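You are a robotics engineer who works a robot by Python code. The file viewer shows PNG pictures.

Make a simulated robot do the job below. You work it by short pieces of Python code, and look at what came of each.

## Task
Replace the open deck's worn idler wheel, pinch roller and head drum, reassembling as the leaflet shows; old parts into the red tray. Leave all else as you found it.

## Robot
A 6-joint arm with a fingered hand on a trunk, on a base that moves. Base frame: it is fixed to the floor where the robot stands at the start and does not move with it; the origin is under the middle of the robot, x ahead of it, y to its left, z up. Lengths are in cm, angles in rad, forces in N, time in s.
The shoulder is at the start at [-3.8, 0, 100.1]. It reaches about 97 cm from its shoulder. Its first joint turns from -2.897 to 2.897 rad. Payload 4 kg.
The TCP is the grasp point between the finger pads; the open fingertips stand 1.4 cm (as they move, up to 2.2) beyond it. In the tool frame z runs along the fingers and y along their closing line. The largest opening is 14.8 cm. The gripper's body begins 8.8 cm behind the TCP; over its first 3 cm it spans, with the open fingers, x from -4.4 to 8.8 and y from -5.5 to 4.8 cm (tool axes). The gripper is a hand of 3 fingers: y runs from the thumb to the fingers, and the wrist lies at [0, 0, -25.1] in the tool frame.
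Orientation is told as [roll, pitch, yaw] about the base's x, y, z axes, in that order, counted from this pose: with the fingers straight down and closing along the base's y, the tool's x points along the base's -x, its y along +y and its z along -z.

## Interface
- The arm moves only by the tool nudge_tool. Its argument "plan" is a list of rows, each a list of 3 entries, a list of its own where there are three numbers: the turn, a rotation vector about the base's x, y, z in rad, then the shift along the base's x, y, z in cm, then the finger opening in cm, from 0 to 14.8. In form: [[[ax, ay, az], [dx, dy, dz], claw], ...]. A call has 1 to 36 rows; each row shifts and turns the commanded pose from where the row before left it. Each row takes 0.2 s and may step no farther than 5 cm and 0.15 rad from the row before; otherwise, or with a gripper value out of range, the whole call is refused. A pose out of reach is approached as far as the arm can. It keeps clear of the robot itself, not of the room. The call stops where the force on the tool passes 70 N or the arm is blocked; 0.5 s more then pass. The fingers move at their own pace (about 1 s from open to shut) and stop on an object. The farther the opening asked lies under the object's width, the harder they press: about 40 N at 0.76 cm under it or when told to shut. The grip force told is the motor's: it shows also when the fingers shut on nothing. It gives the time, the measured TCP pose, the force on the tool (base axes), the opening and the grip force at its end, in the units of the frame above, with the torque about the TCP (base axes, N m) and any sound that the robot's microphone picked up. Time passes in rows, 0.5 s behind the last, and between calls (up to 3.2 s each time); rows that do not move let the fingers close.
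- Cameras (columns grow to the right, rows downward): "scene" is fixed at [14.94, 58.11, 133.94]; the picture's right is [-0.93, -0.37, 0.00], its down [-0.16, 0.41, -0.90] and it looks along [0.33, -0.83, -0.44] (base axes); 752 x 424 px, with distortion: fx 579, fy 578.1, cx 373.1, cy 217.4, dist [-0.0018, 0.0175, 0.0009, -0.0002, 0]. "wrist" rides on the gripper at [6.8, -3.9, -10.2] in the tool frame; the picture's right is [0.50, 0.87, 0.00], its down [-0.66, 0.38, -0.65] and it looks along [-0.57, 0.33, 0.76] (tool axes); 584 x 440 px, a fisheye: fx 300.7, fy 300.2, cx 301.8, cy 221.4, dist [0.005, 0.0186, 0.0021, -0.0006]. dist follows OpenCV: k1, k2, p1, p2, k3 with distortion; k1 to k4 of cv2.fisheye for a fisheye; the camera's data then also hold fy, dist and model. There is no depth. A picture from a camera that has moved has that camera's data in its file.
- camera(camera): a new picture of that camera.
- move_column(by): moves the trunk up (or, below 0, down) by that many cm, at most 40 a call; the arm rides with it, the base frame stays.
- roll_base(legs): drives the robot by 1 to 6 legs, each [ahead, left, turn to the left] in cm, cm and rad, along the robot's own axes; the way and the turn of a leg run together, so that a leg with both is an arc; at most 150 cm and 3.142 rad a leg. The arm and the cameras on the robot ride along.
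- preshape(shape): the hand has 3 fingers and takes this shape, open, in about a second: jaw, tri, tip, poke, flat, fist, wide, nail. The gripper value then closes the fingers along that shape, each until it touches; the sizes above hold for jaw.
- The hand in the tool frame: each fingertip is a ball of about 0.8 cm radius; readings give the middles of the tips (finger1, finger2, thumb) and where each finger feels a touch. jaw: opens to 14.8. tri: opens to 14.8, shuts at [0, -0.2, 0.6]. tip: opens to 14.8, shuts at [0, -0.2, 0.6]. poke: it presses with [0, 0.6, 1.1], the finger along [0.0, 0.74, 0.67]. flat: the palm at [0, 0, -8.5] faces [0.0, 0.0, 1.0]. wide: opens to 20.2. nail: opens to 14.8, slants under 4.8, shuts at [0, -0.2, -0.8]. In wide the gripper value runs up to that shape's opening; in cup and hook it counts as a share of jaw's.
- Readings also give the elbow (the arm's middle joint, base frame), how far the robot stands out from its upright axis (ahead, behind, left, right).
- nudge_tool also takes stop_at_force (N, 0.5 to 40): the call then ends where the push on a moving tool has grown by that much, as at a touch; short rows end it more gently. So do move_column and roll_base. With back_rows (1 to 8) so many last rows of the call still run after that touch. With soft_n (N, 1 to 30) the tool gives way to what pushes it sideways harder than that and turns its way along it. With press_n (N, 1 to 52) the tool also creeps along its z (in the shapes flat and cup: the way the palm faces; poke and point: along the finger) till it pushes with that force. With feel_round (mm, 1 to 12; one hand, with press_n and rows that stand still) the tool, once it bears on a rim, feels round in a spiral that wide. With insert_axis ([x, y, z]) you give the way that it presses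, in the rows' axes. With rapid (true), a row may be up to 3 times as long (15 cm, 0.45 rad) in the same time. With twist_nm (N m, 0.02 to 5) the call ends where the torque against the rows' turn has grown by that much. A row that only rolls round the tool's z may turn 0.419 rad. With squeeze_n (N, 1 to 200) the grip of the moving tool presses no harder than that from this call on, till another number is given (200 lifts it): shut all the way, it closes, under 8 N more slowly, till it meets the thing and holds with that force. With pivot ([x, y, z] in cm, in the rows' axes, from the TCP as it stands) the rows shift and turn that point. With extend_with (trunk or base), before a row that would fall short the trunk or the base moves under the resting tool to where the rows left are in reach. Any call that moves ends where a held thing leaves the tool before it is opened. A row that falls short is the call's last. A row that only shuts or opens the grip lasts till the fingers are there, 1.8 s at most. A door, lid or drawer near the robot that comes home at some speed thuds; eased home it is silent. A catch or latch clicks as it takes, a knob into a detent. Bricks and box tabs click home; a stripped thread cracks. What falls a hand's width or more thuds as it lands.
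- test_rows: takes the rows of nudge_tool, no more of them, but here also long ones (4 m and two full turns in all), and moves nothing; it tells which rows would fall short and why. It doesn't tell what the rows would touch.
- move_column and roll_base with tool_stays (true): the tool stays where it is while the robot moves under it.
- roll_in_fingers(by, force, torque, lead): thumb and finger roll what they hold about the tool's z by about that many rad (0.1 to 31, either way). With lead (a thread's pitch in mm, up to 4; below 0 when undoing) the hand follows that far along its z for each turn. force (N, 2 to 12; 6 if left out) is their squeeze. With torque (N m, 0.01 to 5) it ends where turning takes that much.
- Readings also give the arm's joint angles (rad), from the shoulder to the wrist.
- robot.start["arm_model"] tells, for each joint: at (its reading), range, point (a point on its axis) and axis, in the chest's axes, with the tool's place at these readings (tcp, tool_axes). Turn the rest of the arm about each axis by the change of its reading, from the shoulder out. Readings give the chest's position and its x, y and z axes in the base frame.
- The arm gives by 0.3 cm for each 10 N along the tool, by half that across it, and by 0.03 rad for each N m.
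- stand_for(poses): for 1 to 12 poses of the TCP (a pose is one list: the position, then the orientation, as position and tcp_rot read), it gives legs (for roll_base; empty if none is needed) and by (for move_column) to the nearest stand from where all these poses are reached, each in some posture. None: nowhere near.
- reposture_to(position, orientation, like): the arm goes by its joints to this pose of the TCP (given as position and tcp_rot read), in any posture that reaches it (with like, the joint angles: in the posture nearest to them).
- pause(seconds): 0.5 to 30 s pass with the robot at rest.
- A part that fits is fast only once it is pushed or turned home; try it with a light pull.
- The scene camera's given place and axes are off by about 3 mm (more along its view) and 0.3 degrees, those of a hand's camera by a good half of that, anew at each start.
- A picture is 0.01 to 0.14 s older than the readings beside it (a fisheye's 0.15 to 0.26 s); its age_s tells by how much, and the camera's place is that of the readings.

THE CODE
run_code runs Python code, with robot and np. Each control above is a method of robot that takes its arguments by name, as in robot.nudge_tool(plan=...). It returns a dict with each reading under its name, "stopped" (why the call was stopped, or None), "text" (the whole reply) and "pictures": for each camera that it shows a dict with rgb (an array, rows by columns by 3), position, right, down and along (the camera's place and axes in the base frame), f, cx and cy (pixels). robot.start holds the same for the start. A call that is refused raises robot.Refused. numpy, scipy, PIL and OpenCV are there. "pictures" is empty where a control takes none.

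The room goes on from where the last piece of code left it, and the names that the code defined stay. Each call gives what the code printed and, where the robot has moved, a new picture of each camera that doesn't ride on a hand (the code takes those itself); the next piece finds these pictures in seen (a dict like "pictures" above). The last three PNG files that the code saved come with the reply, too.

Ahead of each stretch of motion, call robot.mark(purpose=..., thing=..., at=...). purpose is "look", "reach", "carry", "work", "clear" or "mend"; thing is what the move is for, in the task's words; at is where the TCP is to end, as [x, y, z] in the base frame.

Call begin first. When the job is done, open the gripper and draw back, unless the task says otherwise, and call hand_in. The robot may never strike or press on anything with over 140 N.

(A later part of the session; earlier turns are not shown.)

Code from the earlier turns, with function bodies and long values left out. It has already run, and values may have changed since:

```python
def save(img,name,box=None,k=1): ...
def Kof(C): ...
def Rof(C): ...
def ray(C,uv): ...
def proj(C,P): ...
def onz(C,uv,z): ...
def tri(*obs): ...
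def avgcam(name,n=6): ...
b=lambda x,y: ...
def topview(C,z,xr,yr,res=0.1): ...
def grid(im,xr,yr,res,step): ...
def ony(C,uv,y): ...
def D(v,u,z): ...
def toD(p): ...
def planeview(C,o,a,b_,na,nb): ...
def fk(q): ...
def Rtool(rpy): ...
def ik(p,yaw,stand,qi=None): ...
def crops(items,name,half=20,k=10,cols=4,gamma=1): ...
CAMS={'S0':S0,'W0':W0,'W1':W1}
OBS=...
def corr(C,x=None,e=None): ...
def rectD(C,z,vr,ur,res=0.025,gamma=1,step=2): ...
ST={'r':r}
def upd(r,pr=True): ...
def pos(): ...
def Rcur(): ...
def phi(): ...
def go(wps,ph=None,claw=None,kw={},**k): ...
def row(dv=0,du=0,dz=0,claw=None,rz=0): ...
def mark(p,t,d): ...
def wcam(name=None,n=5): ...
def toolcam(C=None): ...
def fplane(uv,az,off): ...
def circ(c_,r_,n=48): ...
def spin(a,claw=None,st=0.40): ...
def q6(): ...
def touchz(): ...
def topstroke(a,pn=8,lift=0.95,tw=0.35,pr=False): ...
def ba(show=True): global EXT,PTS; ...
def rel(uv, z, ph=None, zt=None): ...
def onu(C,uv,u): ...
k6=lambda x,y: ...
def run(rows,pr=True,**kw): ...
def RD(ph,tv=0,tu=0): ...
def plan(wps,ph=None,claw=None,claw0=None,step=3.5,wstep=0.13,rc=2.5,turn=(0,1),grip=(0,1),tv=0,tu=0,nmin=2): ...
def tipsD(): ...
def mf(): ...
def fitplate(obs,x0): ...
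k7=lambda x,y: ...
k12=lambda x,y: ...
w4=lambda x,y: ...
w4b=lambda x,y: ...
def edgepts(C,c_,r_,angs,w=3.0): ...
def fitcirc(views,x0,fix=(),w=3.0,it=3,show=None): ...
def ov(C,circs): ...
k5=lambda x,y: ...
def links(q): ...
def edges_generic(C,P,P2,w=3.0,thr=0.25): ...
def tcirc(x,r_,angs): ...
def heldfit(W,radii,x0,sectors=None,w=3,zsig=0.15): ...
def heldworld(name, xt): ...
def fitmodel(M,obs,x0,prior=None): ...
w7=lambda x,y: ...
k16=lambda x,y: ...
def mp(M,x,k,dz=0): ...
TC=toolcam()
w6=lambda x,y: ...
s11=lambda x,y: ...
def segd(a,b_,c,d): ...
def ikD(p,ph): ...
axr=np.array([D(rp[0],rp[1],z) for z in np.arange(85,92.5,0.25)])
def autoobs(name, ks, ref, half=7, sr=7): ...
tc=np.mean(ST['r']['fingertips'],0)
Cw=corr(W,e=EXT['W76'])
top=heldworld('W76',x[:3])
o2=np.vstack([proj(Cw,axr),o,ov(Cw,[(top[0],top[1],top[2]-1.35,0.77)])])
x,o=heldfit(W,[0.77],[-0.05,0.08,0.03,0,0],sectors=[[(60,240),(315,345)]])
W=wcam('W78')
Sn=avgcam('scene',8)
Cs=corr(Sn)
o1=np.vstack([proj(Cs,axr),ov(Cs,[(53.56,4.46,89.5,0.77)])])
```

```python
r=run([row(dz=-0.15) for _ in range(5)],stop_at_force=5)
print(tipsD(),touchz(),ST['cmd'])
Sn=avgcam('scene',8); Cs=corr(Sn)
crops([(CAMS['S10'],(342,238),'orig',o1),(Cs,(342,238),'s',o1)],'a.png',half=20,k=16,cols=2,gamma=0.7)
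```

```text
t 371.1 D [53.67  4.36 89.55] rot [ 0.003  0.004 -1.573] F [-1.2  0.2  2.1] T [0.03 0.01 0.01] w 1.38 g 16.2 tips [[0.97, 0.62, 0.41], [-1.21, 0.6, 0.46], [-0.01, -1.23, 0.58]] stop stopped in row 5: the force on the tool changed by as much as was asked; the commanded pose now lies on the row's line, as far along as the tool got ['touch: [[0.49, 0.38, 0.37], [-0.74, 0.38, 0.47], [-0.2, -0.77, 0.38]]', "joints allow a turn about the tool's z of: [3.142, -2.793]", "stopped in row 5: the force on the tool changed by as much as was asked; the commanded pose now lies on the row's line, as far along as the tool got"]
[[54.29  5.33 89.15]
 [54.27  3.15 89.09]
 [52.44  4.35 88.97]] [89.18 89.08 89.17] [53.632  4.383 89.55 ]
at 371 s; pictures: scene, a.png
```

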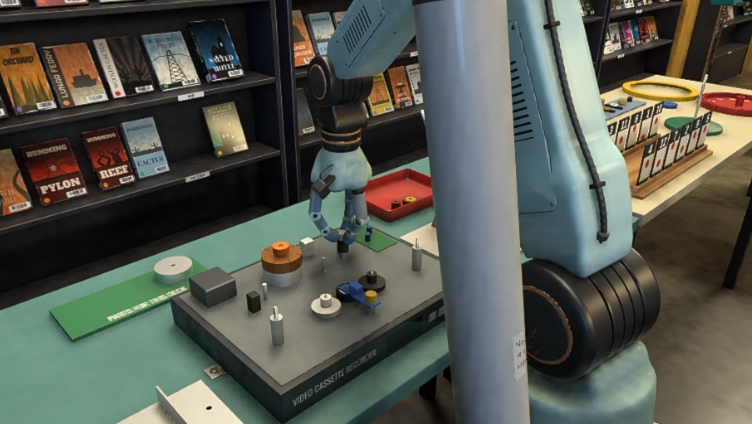

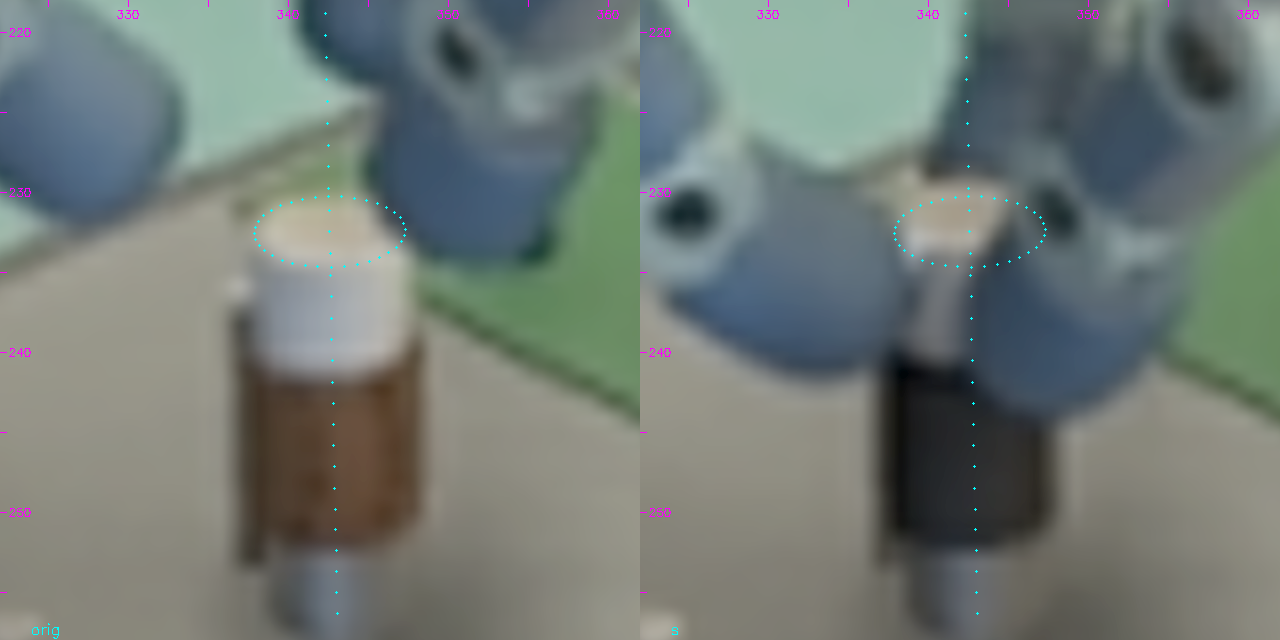

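```python
mark('work','white cap',(53.6,4.4,90.8))
r=run([row(dz=0.05,claw=2.1),row(claw=2.1),row(dz=0.6,claw=2.1),row(dz=0.8,claw=2.1),row(-0.04,0.02,0.4,claw=1.5),row(claw=0)],squeeze_n=26)
print(tipsD())
r=run([row() for _ in range(9)],press_n=25)
print(tipsD(),touchz())
Sn=avgcam('scene',8); Cs=corr(Sn)
crops([(CAMS['S10'],(342,238),'orig',o1),(Cs,(342,238),'s',o1)],'a.png',half=20,k=16,cols=2,gamma=0.7)
```

```text
t 373.4 D [53.53  4.26 91.53] rot [ 0.003  0.004 -1.573] F [-1.1  0.6 -0.4] T [ 0.02 -0.02 -0.03] w 1.74 g 26.1 tips [[1.18, 0.62, 0.4], [-1.07, 0.46, 0.36], [0.0, -1.32, 0.34]] stop None ['touch: [[0.67, 0.37, 0.27], [-0.55, 0.35, 0.39], [0.1, -0.82, 0.32]]', "joints allow a turn about the tool's z of: [3.142, -2.793]"]
[[54.15  5.44 91.14]
 [53.98  3.19 91.17]
 [52.21  4.26 91.19]]
t 375.4 D [53.66  4.37 89.2 ] rot [ 0.01   0.003 -1.57 ] F [-0.8 -1.  25.2] T [0.09 0.01 0.06] w 1.89 g 25.9 tips [[1.01, 0.62, 0.22], [-0.99, 0.33, 0.26], [0.06, -1.23, 0.29]] stop None ['mean force: [-0.33, -0.78, 11.82]', 'touch: [[0.81, 0.28, 0.54], [-0.69, 0.33, 0.49], [0.07, -0.8, 0.24]]', "joints allow a turn about the tool's z of: [3.142, -2.793]", 'heard: snap']
[[54.29  5.38 88.99]
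 [54.    3.38 88.94]
 [52.44  4.43 88.9 ]] [88.67 88.71 88.95]
at 375 s; pictures: scene, a.png
```

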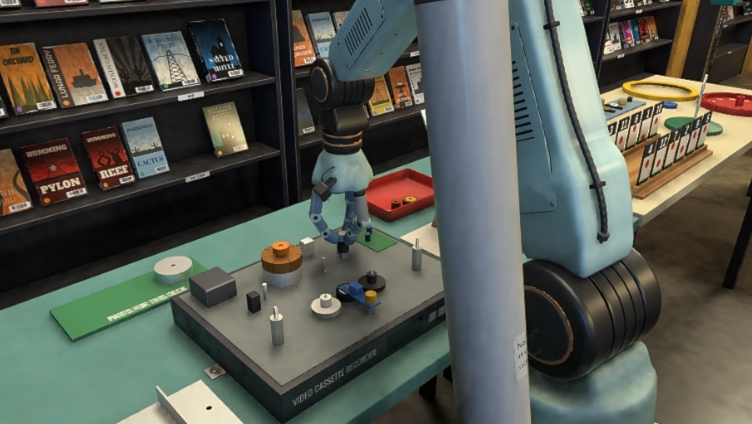

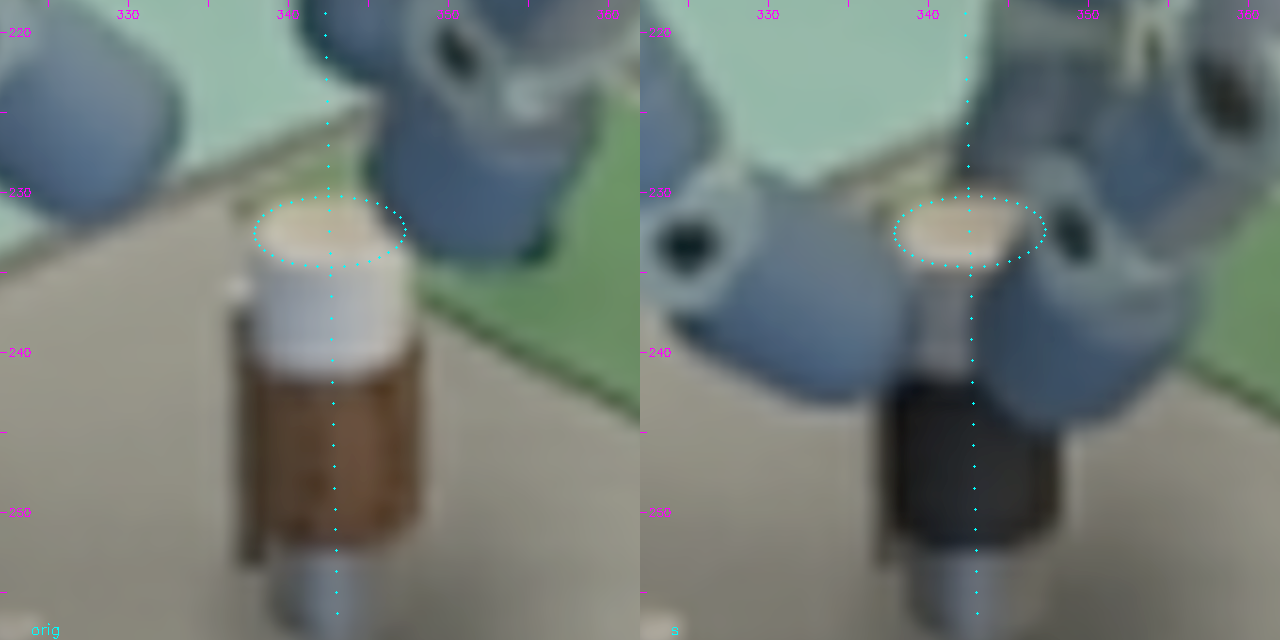

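```python
print(ST['cmd'])
r=run([row(dz=0.45),row(dz=0.45),row(),row(),row()],squeeze_n=12); print(mf(),ST['cmd'])
if mf()[2]>-1.5:
    d=min(0.25,0.05*(mf()[2]+3))
    r=run([row(dz=d),row(),row(),row()]); print(d,mf(),ST['cmd'])
```

```text
[53.576  4.367 88.45 ]
t 376.5 D [53.62  4.31 89.42] rot [ 0.004  0.001 -1.573] F [ 1.9 -1.9  5.3] T [-0.03  0.03  0.01] w 1.72 g 12.3 tips [[1.01, 0.75, 0.35], [-1.1, 0.45, 0.38], [-0.02, -1.32, 0.39]] stop None ['mean force: [0.28, -1.46, 4.96]', 'touch: [[0.61, 0.42, 0.39], [-0.58, 0.4, 0.3], [0.06, -0.76, 0.33]]', "joints allow a turn about the tool's z of: [3.142, -2.793]"]
[ 0.857 -1.215  4.96 ] [53.576  4.367 89.35 ]
t 377.4 D [53.58  4.34 89.39] rot [ 0.002  0.003 -1.573] F [ 0.4  0.5 -0.1] T [ 0.01 -0.    0.  ] w 1.66 g 11.7 tips [[1.06, 0.59, 0.54], [-1.1, 0.45, 0.38], [-0.02, -1.32, 0.39]] stop None ['mean force: [0.41, -0.66, 0.8]', 'touch: [[0.77, 0.36, 0.44], [-0.6, 0.41, 0.27], [0.13, -0.76, 0.22]]', "joints allow a turn about the tool's z of: [3.142, -2.793]"]
0.25 [ 0.646 -0.432  0.8  ] [53.576  4.359 89.548]
at 377 s; pictures: scene
```

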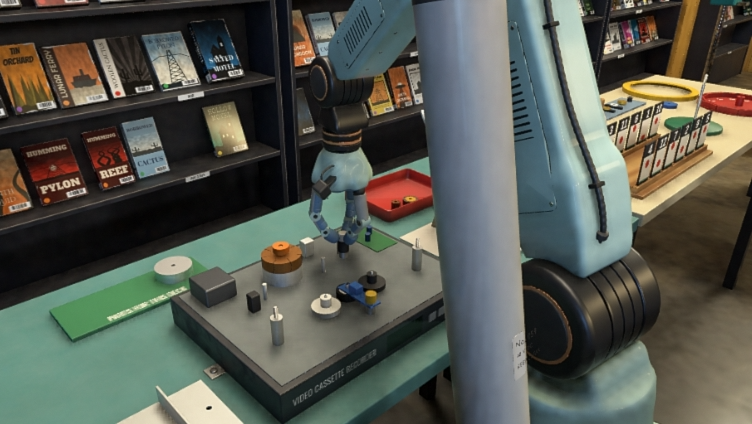

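```python
r=run([row(dz=0.2),row(),row(),row()]); print(mf(),ST['cmd'])
Sn=avgcam('scene',8); Cs=corr(Sn)
crops([(CAMS['S10'],(342,238),'orig',o1),(Cs,(342,238),'s',o1)],'a.png',half=20,k=16,cols=2,gamma=0.7)
```

```text
t 378.3 D [53.63  4.27 89.4 ] rot [ 0.     0.003 -1.57 ] F [-0.  -0.7 -5. ] T [0.02 0.05 0.01] w 1.66 g 12.2 tips [[1.06, 0.59, 0.54], [-1.1, 0.45, 0.38], [-0.02, -1.32, 0.39]] stop None ['mean force: [0.46, 0.01, -4.13]', 'touch: [[0.68, 0.39, 0.45], [-0.61, 0.32, 0.31], [0.07, -0.78, 0.28]]', "joints allow a turn about the tool's z of: [3.142, -2.793]"]
[ 0.415  0.199 -4.13 ] [53.576  4.359 89.748]
at 378 s; pictures: scene, a.png
```

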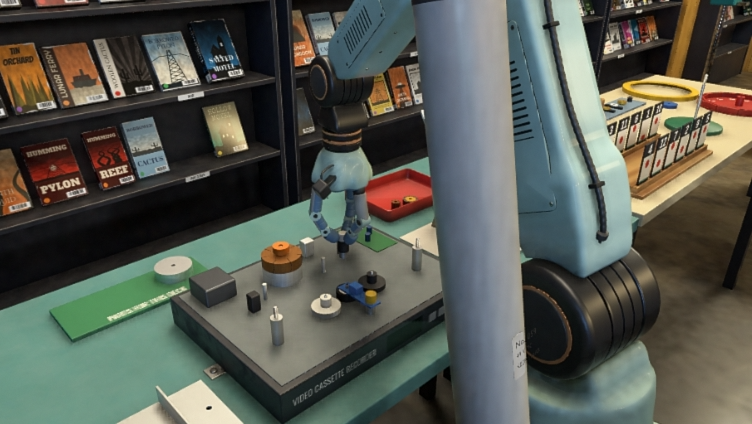

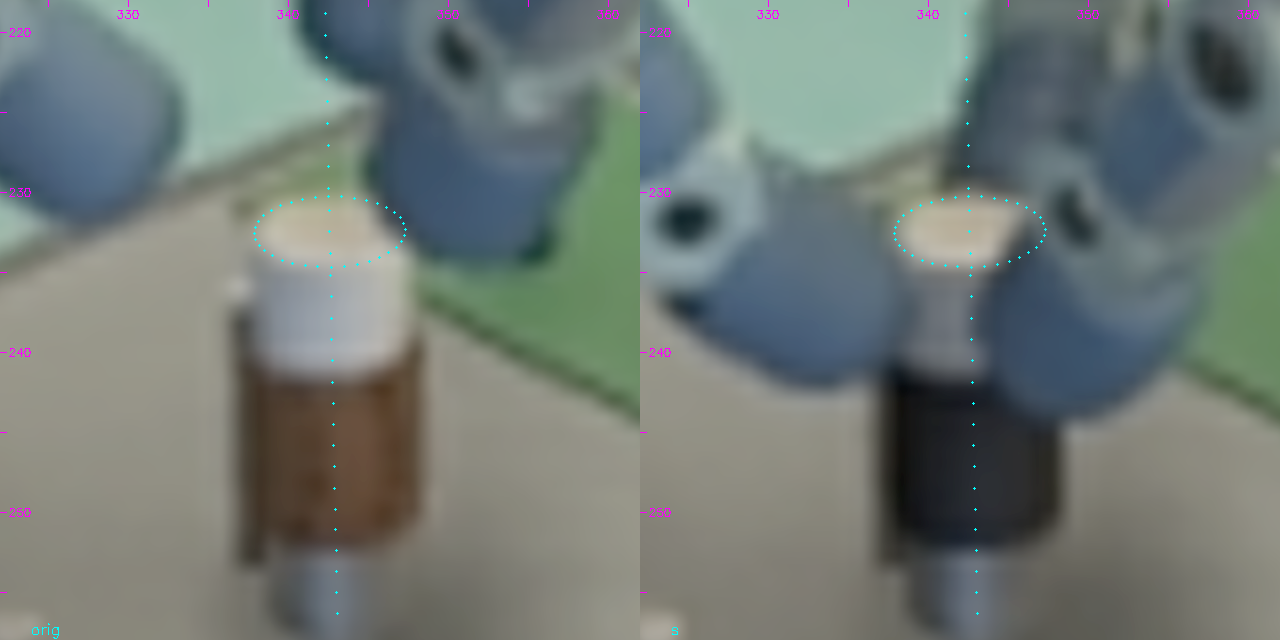

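```python
mark('clear','white cap',(53.6,4.4,92))
r=run([row(dz=-0.2),row(claw=3.0)])
if not r.get('touch'):
    mark('reach','orange knob',(55.35,15.47,90.8))
    c=ST['cmd']
    r=go([(c[0],c[1],93.6),(55.42,15.42,93.8),(55.42,15.42,92.7)],ph=-4.15,claw=3.5,step=2.5,rc=2,wstep=0.145,turn=(0.1,0.97),grip=(0.3,0.6))
    print(q6())
    W=wcam('W79'); save(W['rgb'],'a.png',k=2); save(W['rgb'],'b.png',box=(230,100,390,260),k=6)
    Sn=avgcam('scene',6); CAMS['S14']=Sn; save(Sn['rgb'],'c.png',box=(240,200,440,340),k=6)
```

```text
t 379.7 D [53.66  4.31 89.31] rot [ 0.001  0.001 -1.57 ] F [ 0.2 -0.9  0. ] T [ 0.    0.   -0.02] w 3.04 g 0.0 tips [[2.0, 1.15, 0.64], [-1.92, 1.11, 0.69], [-0.02, -2.35, 0.59]] stop None ["joints allow a turn about the tool's z of: [3.142, -2.793]"]
t 384.6 D [55.48 15.35 92.59] rot [0.    0.001 2.13 ] F [-0.6 -0.2 -0.9] T [ 0.03  0.03 -0.06] w 3.44 g 0.1 tips [[2.16, 1.2, 0.51], [-2.23, 1.18, 0.61], [-0.01, -2.52, 0.56]] stop None ["joints allow a turn about the tool's z of: [0.175, -5.585]"]
2.728
at 385 s; pictures: scene, a.png, b.png, c.png
```

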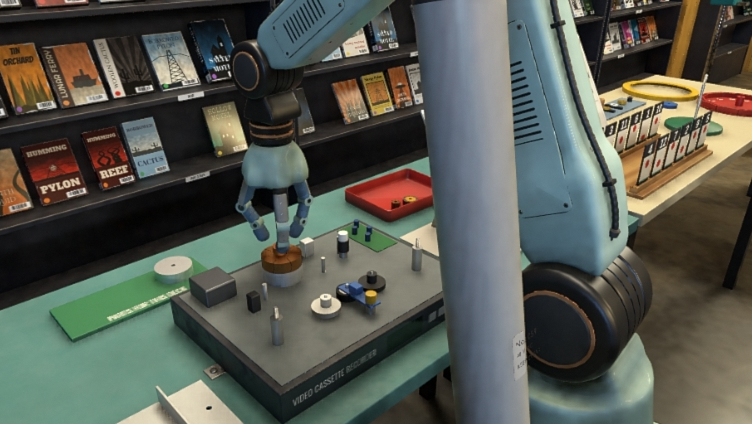

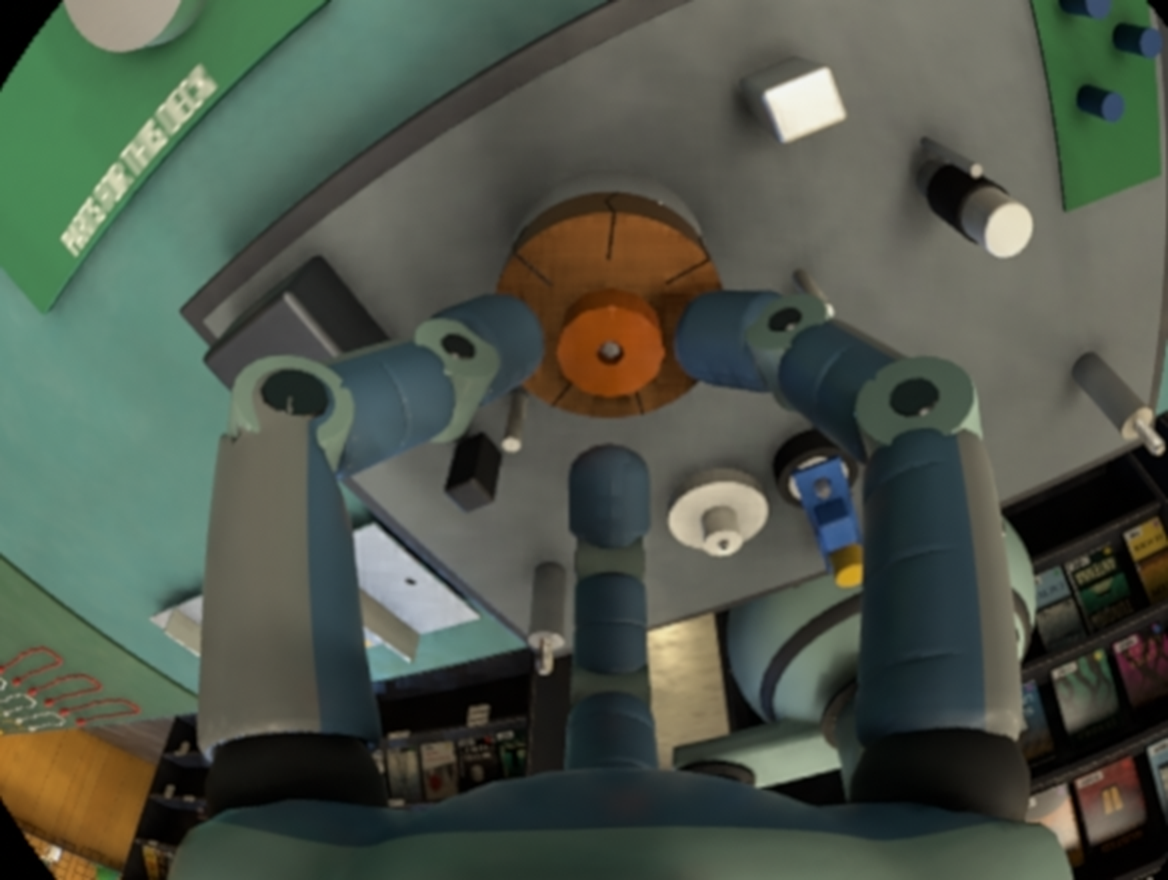

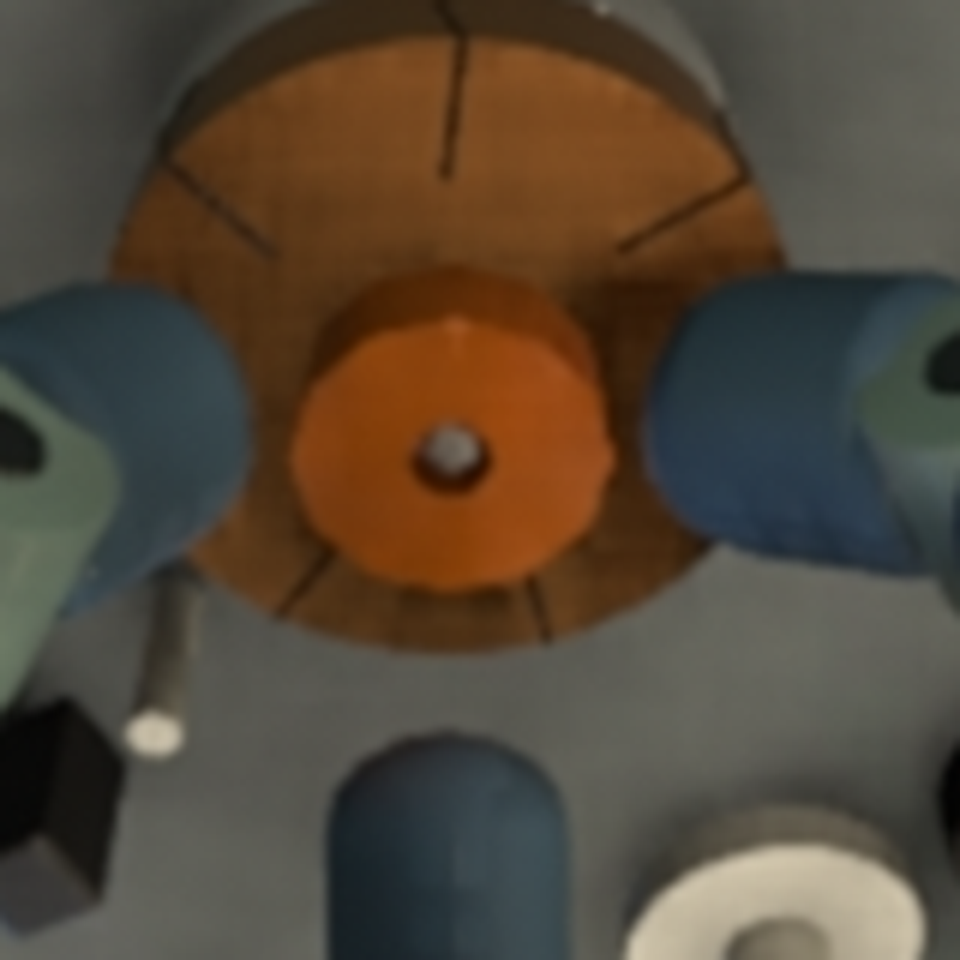

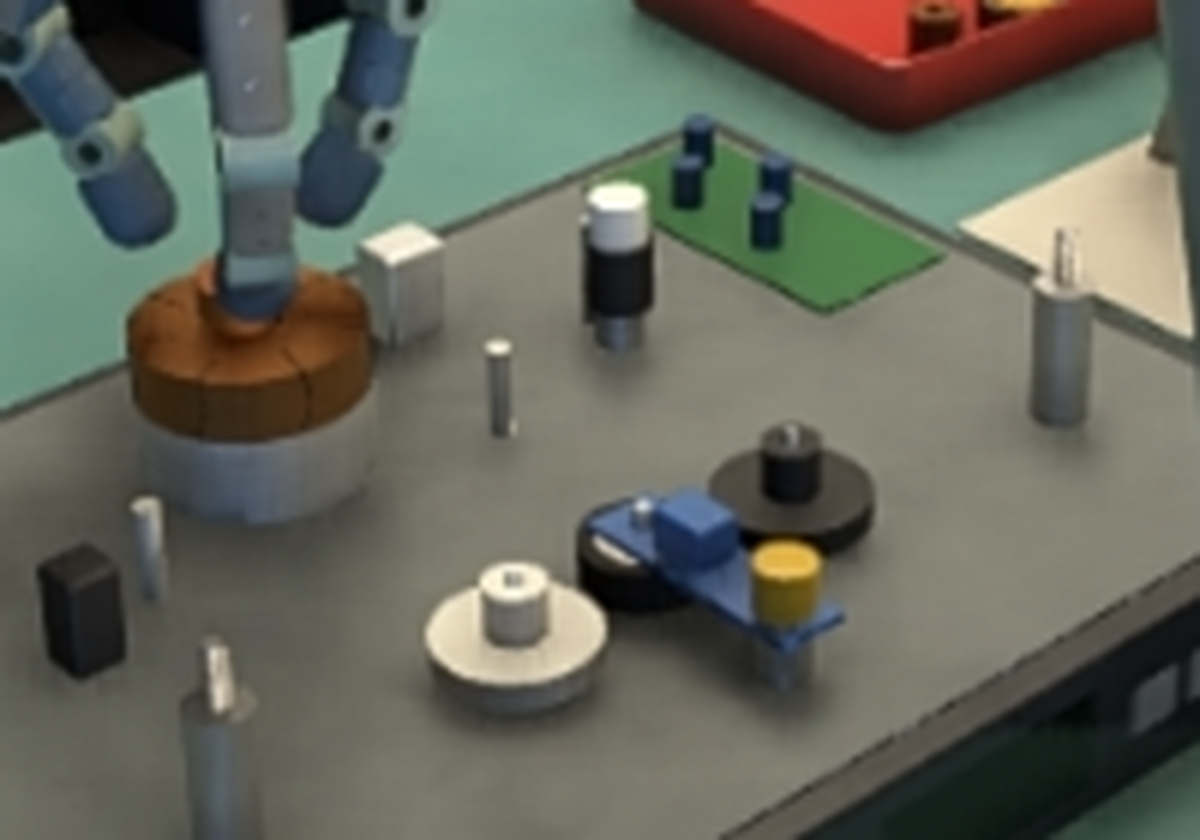

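```python
OBS['W79']={'knob':w6(453,458),'wcap':b(1008,229),'capst':b(976,170),'hubL':b(724,545),'pinL':w6(155,735),'nutL':b(544,667)}
ba(False)
e=toD(PTS['knob'])-heldworld('W79',[0,0,0]); print(e,toD(PTS['knob']),ST['cmd'],rel(w6(453,458),90.59))
Cw=corr(W,e=EXT['W79'])
print(fitcirc([(Cw,(-70,10))],[55.35,15.47,89.15,3.1],fix=(0,1,3)))
print(robot.test_rows(plan=[row(dz=0.01,rz=0.4)]*3)['text'])
```

```text
[-0.064 -0.114 -2.321] [55.322 15.452 90.609] [55.434 15.402 92.672] [ 0.11  -0.217]
circle [55.35 15.47 89.29  3.1 ] med res 0.21 14
[55.35  15.47  89.289  3.1  ]
every row is in reach
fingertips at the last pose, as now bent (base frame): [[58.7, -10.5, 92.0], [54.4, -9.5, 92.0], [57.4, -6.4, 92.0]]
at 385 s; pictures: scene
```

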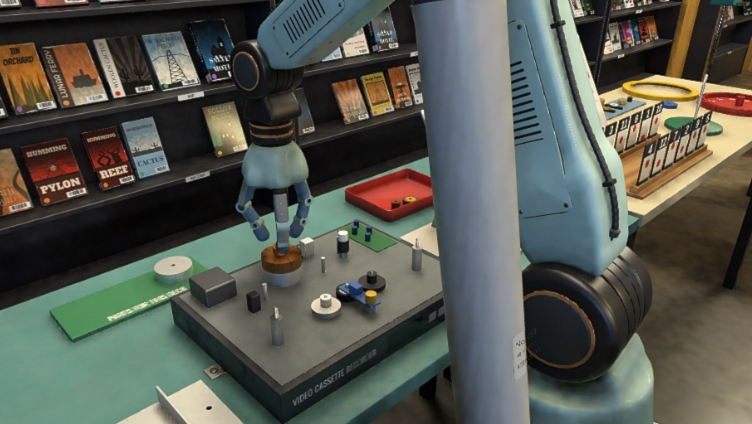

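```python
dz=90.78-ST['cmd'][2]
r=run([row(-0.05,-0.1,dz*0.4),row(dz=dz*0.3),row(dz=dz*0.2),row(dz=dz*0.1)],stop_at_force=4)
if not r['stopped']:
    r=run([row(claw=0),row(claw=0),row(claw=0)],squeeze_n=22); print(tipsD(),touchz(),mf())
W=wcam('W80'); save(W['rgb'],'b.png',box=(230,120,390,280),k=6)
x,o=heldfit(W,[1.28,0.31],[0,0,0.2,0,0])
```

```text
t 386.4 D [55.36 15.39 90.8 ] rot [0.    0.001 2.132] F [ 0.7 -0.6  0.3] T [0.02 0.01 0.01] w 3.51 g 0.1 tips [[2.03, 1.3, 0.63], [-2.23, 1.18, 0.61], [-0.01, -2.52, 0.56]] stop stopped in row 4: the force on the tool changed by as much as was asked; the commanded pose now lies on the row's line, as far along as the tool got ['touch: [-, [-1.99, 1.33, 1.49], -]', "joints allow a turn about the tool's z of: [0.175, -5.585]", "stopped in row 4: the force on the tool changed by as much as was asked; the commanded pose now lies on the row's line, as far along as the tool got"]
held [ 0.015  0.042  0.195  0.012 -0.   ] med 0.29 143
at 386 s; pictures: scene, b.png
```

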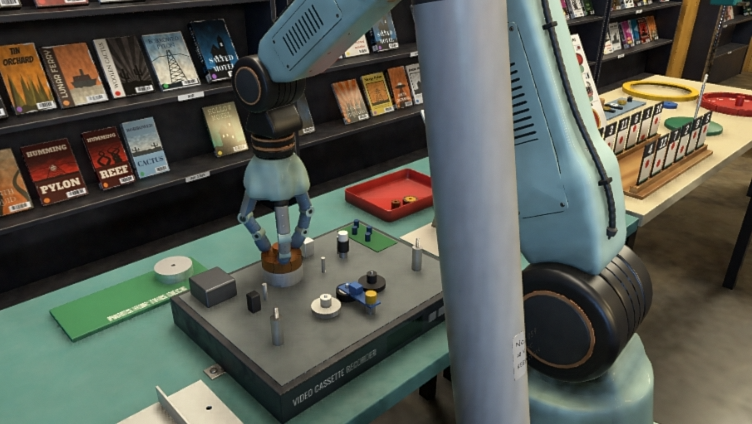

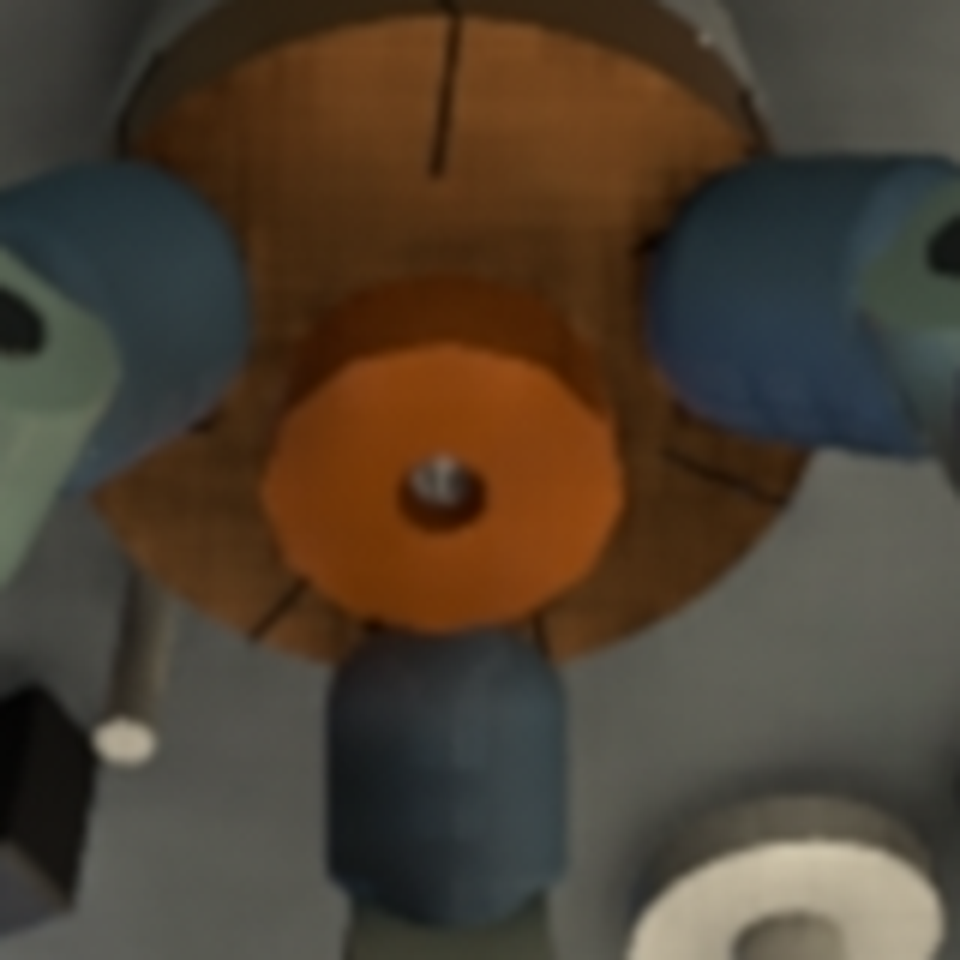

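```python
def spinz(a,dz,st=0.39):
    n=int(np.ceil(abs(a)/st)); return [row(dz=dz/n,rz=a/n) for _ in range(n)]
r=run([row(dz=0.07),row(claw=0)],squeeze_n=20); print(tipsD(),touchz())
mark('work','orange knob',(55.35,15.45,91.0))
r=run(spinz(5.5,0.11)+[row(),row()],twist_nm=0.6); print(tipsD(),touchz(),q6(),mf())
W=wcam('W81'); save(W['rgb'],'b.png',box=(230,120,390,280),k=6)
x,o=heldfit(W,[1.28,0.31],[0,0,0.2,0,0])
```

```text
t 387.7 D [55.37 15.34 90.85] rot [0.    0.001 2.132] F [-0.2 -0.8 -0.7] T [0.02 0.02 0.03] w 2.12 g 13.9 tips [[1.53, 0.85, 0.5], [-1.48, 0.91, 0.58], [0.04, -1.85, 0.59]] stop None ['touch: [[1.03, 0.63, 0.62], [-1.09, 0.52, 0.48], [-0.13, -1.33, 0.5]]', "joints allow a turn about the tool's z of: [0.175, -5.585]"]
[[55.46 13.6  90.35]
 [53.81 16.11 90.27]
 [56.96 16.29 90.26]] [90.23 90.37 90.35]
t 391.5 D [55.36 15.26 90.87] rot [ 0.003 -0.001  1.352] F [-0.8  0.1  0. ] T [ 0.01  0.02 -0.02] w 2.12 g 14.2 tips [[1.45, 0.76, 0.56], [-1.6, 0.79, 0.56], [0.04, -1.85, 0.59]] stop None ['mean force: [-0.65, -0.34, -0.58]', 'touch: [[0.86, 0.63, 0.63], [-1.3, 0.64, 0.66], [-0.14, -1.28, 0.5]]', "joints allow a turn about the tool's z of: [5.76, -0.175]"]
[[54.3  14.01 90.31]
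 [54.94 17.   90.31]
 [57.16 14.82 90.27]] [90.24 90.21 90.37] -2.784 [-0.452 -0.578 -0.58 ]
held [-0.096  0.077  0.253  0.007  0.005] med 0.28 122
at 392 s; pictures: scene, b.png
```

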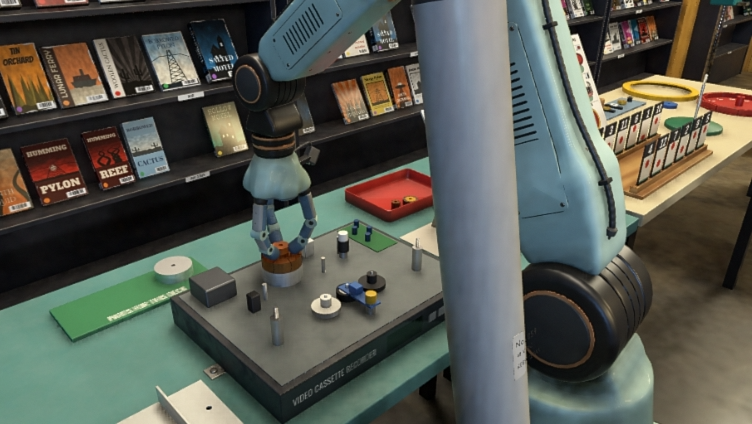

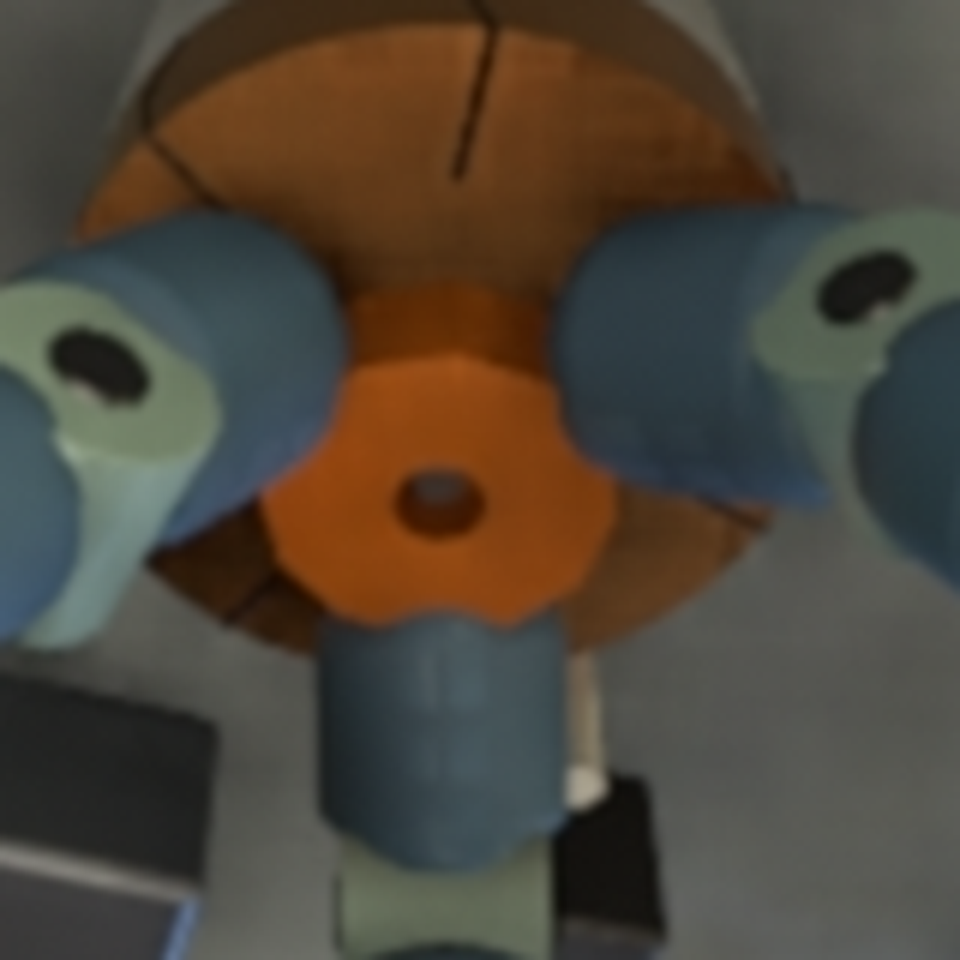

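```python
r=run([row(claw=3.4)]); 
r=run(spin(-5.5)+[row(claw=0)]); print(tipsD(),touchz(),q6())
r=run(spinz(5.5,0.13)+[row(),row()],twist_nm=0.6); print(tipsD(),touchz(),q6(),mf())
W=wcam('W82'); save(W['rgb'],'b.png',box=(230,120,390,280),k=6)
x,o=heldfit(W,[1.28,0.31],[0,0,0.2,0,0])
```

```text
t 392.5 D [55.38 15.14 90.95] rot [ 0.003 -0.002  1.349] F [-0.5 -0.6  0.4] T [ 0.    0.02 -0.02] w 3.55 g 0.0 tips [[2.05, 1.2, 0.52], [-2.31, 1.14, 0.62], [0.0, -2.6, 0.49]] stop None ['mean force: [-0.75, -0.19, -0.78]', "joints allow a turn about the tool's z of: [5.76, -0.175]"]
t 397.3 D [55.37 15.25 90.86] rot [ 0.005 -0.001  2.133] F [-0.1  0.2 -0.2] T [ 0.   -0.05 -0.03] w 2.05 g 20.1 tips [[1.57, 0.68, 0.55], [-1.37, 0.91, 0.64], [-0.05, -1.81, 0.54]] stop None ['touch: [[1.03, 0.62, 0.51], [-1.05, 0.6, 0.6], [-0.06, -1.29, 0.48]]', "joints allow a turn about the tool's z of: [0.175, -5.585]"]
[[55.63 13.55 90.31]
 [53.87 15.92 90.23]
 [56.87 16.25 90.31]] [90.35 90.26 90.37] 2.719
t 400.7 D [55.34 15.27 90.87] rot [ 0.002 -0.001  1.356] F [-0.2  0.1 -3.2] T [ 0.02  0.02 -0.01] w 2.11 g 20.1 tips [[1.45, 0.75, 0.54], [-1.55, 0.73, 0.59], [0.0, -1.69, 0.55]] stop None ['mean force: [-0.51, -0.45, -1.15]', 'touch: [[0.88, 0.71, 0.55], [-1.07, 0.55, 0.59], [-0.12, -1.34, 0.57]]', "joints allow a turn about the tool's z of: [5.76, -0.175]"]
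[[54.3  14.01 90.33]
 [54.95 16.94 90.28]
 [56.99 14.91 90.32]] [90.32 90.28 90.3 ] -2.787 [-0.279 -0.62  -1.15 ]
held [-0.048  0.09   0.252  0.011  0.004] med 0.21 118
at 401 s; pictures: scene, b.png
```

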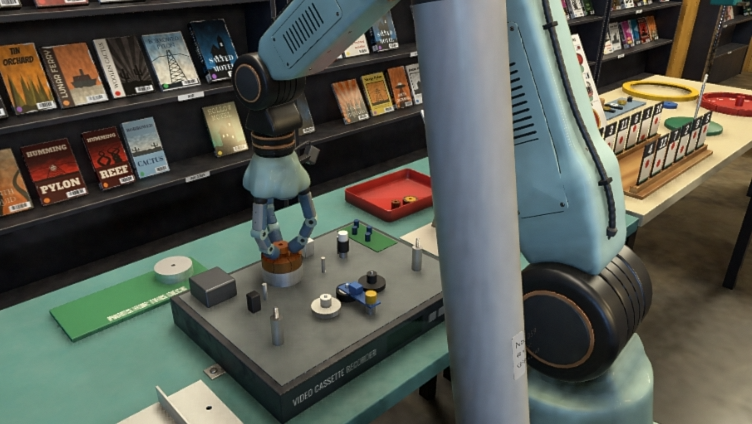

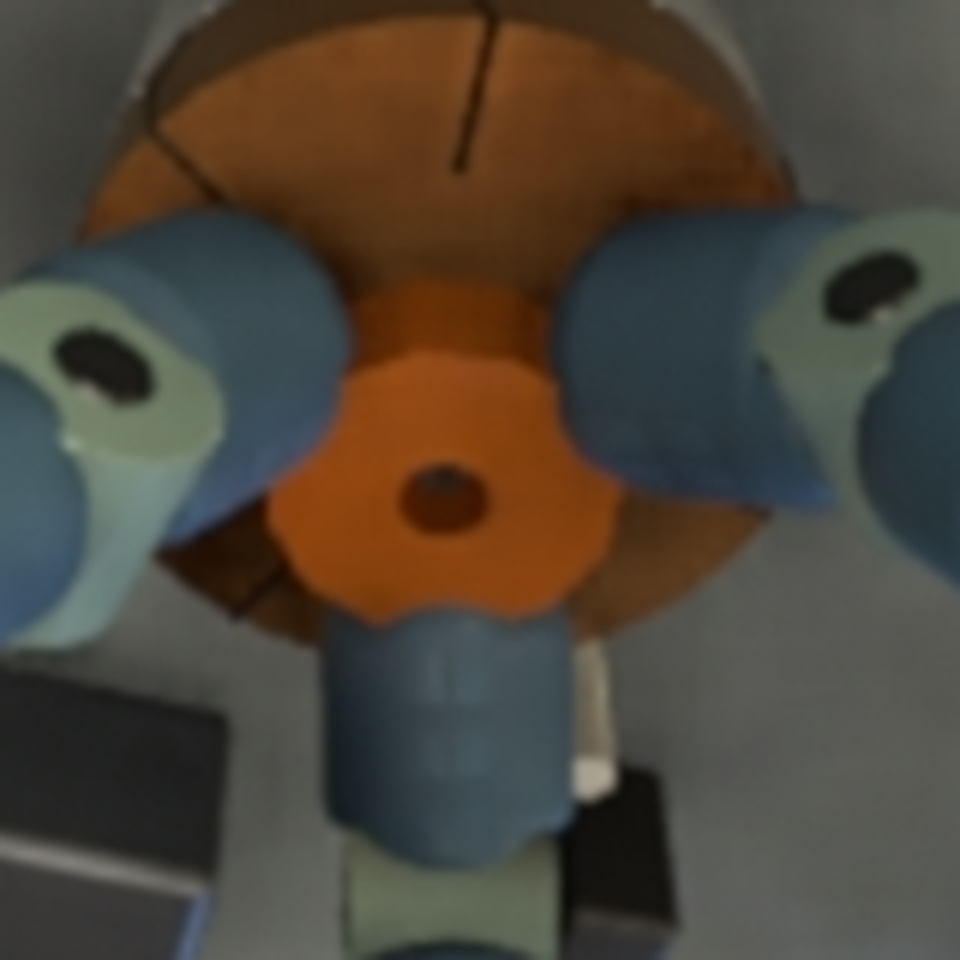

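```python
r=run([row(claw=3.4)],pr=False); 
r=run(spin(-5.5)+[row(claw=0)]); print(tipsD(),touchz(),q6())
r=run(spinz(5.5,0.2)+[row(),row()],twist_nm=0.6); print(tipsD(),touchz(),q6(),mf())
r=run([row(dz=0.15),row(dz=0.2),row(dz=0.3),row(dz=0.5),row(dz=0.6),row(dz=0.6)],stop_at_force=4)
W=wcam('W83'); save(W['rgb'],'b.png',box=(230,120,390,280),k=6)
x,o=heldfit(W,[1.28,0.31],[0,0,0.2,0,0])
```

```text
t 406.8 D [55.33 15.33 91.04] rot [0.001 0.001 2.132] F [ 2.1 -1.3  0. ] T [-0.01  0.   -0.05] w 2.24 g 20.0 tips [[1.44, 0.82, 0.51], [-1.41, 0.93, 0.53], [-0.02, -1.78, 0.52]] stop None ['touch: [[0.98, 0.64, 0.51], [-1.01, 0.62, 0.45], [-0.1, -1.31, 0.53]]', "joints allow a turn about the tool's z of: [0.175, -5.585]"]
[[55.4  13.67 90.53]
 [53.79 16.03 90.51]
 [56.83 16.29 90.52]] [90.53 90.59 90.51] 2.721
t 410.3 D [55.36 15.31 91.12] rot [ 0.002 -0.001  1.354] F [ 2.  -2.6  0.4] T [ 0.01  0.   -0.01] w 2.2 g 19.6 tips [[1.35, 0.97, 0.53], [-1.47, 0.92, 0.57], [-0.01, -1.67, 0.51]] stop None ['mean force: [0.95, -2.8, -0.04]', 'touch: [[0.94, 0.78, 0.54], [-1.08, 0.75, 0.62], [-0.12, -1.2, 0.53]]', "joints allow a turn about the tool's z of: [5.76, -0.175]"]
[[54.12 14.2  90.59]
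 [54.78 16.94 90.55]
 [57.   14.96 90.61]] [90.58 90.5  90.59] -2.787 [ 2.02  -2.159 -0.04 ]
t 411.4 D [55.38 15.3  91.13] rot [ 0.004 -0.001  1.355] F [ 2.4 -2.4  0. ] T [ 0.03 -0.02 -0.01] w 2.16 g 20.4 tips [[1.35, 0.97, 0.53], [-1.47, 1.03, 0.58], [-0.01, -1.67, 0.51]] stop stopped in row 3: the force on the tool changed by as much as was asked; the commanded pose now lies on the row's line, as far along as the tool got ['touch: [[0.89, 0.72, 0.52], [-1.09, 0.7, 0.65], [-0.11, -1.19, 0.49]]', "joints allow a turn about the tool's z of: [5.76, -0.175]", "stopped in row 3: the force on the tool changed by as much as was asked; the commanded pose now lies on the row's line, as far along as the tool got"]
held [-0.029  0.134  0.312  0.019  0.017] med 0.2 115
at 411 s; pictures: scene, b.png
```

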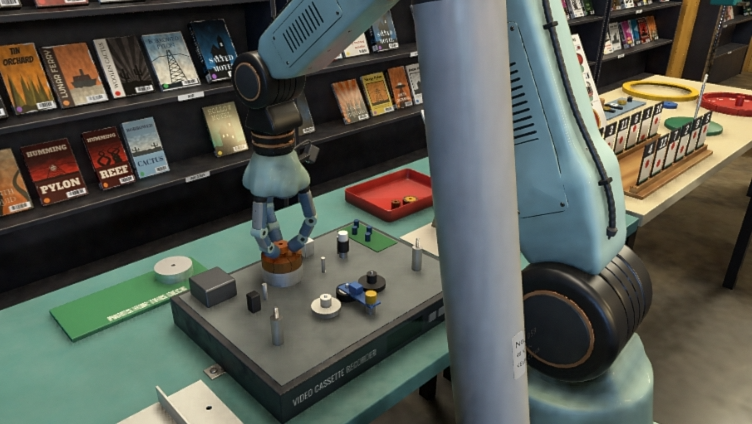

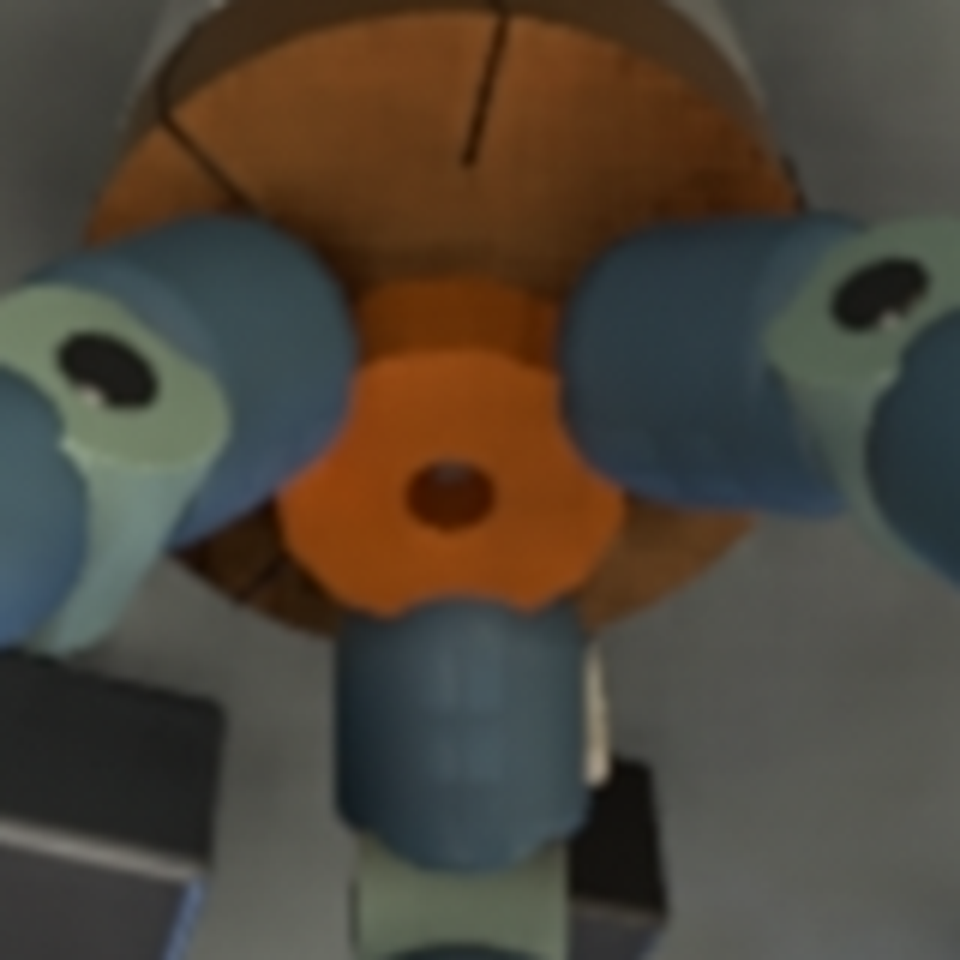

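```python
r=run([row(claw=3.4)],pr=False); 
rows=spin(-5.5); rows[0][1]=[float(v) for v in D(0.05,-0.05,-0.05)]
r=run(rows+[row(claw=0)]); print(tipsD(),touchz(),q6())
r=run([row(dz=0.06)]+spinz(2.6,0.12)+[row(),row()],twist_nm=0.6); print(tipsD(),touchz(),q6(),mf())
r=run([row(dz=0.15),row(dz=0.2),row(dz=0.3),row(dz=0.5),row(dz=0.6),row(dz=0.6)],stop_at_force=4)
W=wcam('W84'); save(W['rgb'],'b.png',box=(230,120,390,280),k=6)
x,o=heldfit(W,[1.28,0.31],[0,0,0.2,0,0])
```

```text
t 417.5 D [55.48 15.04 91.03] rot [0.    0.    2.132] F [ 1.8 -0.1  0.2] T [-0.01 -0.02 -0.08] w 1.89 g 14.1 tips [[1.4, 0.79, 0.62], [-1.59, 0.91, 0.64], [0.02, -1.68, 0.6]] stop None ['touch: [[0.94, 0.72, 0.6], [-1.1, 0.73, 0.59], [-0.16, -1.26, 0.62]]', "joints allow a turn about the tool's z of: [0.175, -5.585]"]
[[55.56 13.44 90.41]
 [53.87 15.91 90.39]
 [56.92 15.92 90.43]] [90.43 90.44 90.41] 2.714
t 419.7 D [55.25 15.49 91.28] rot [-0.002 -0.002 -1.543] F [0.8 5.1 0.2] T [ 0.07 -0.    0.01] w 1.82 g 20.0 tips [[1.4, 0.79, 0.62], [-1.52, 1.04, 0.62], [-0.07, -1.72, 0.58]] stop None ['mean force: [3.07, 4.08, 0.38]', 'touch: [[1.05, 0.61, 0.59], [-1.03, 0.73, 0.52], [-0.07, -1.15, 0.54]]', "joints allow a turn about the tool's z of: [2.793, -3.142]"]
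[[56.   16.91 90.66]
 [56.33 14.   90.66]
 [53.53 15.37 90.7 ]] [90.69 90.76 90.74] 0.113 [1.115 4.983 0.38 ]
t 421.4 D [55.32 15.23 93.67] rot [-0.003 -0.002 -1.545] F [ 0.5 -0.2 -0.4] T [-0.02 -0.01  0.02] w 1.83 g 13.9 tips [[1.25, 0.9, 0.51], [-1.79, 0.92, 0.65], [-0.07, -1.72, 0.58]] stop None ['touch: [[0.74, 0.7, 0.64], [-1.31, 0.72, 0.71], [-0.22, -1.19, 0.61]]', "joints allow a turn about the tool's z of: [2.793, -3.142]"]
held [-0.386  0.208  0.432 -0.004  0.082] med 0.11 121
at 421 s; pictures: scene, b.png
```

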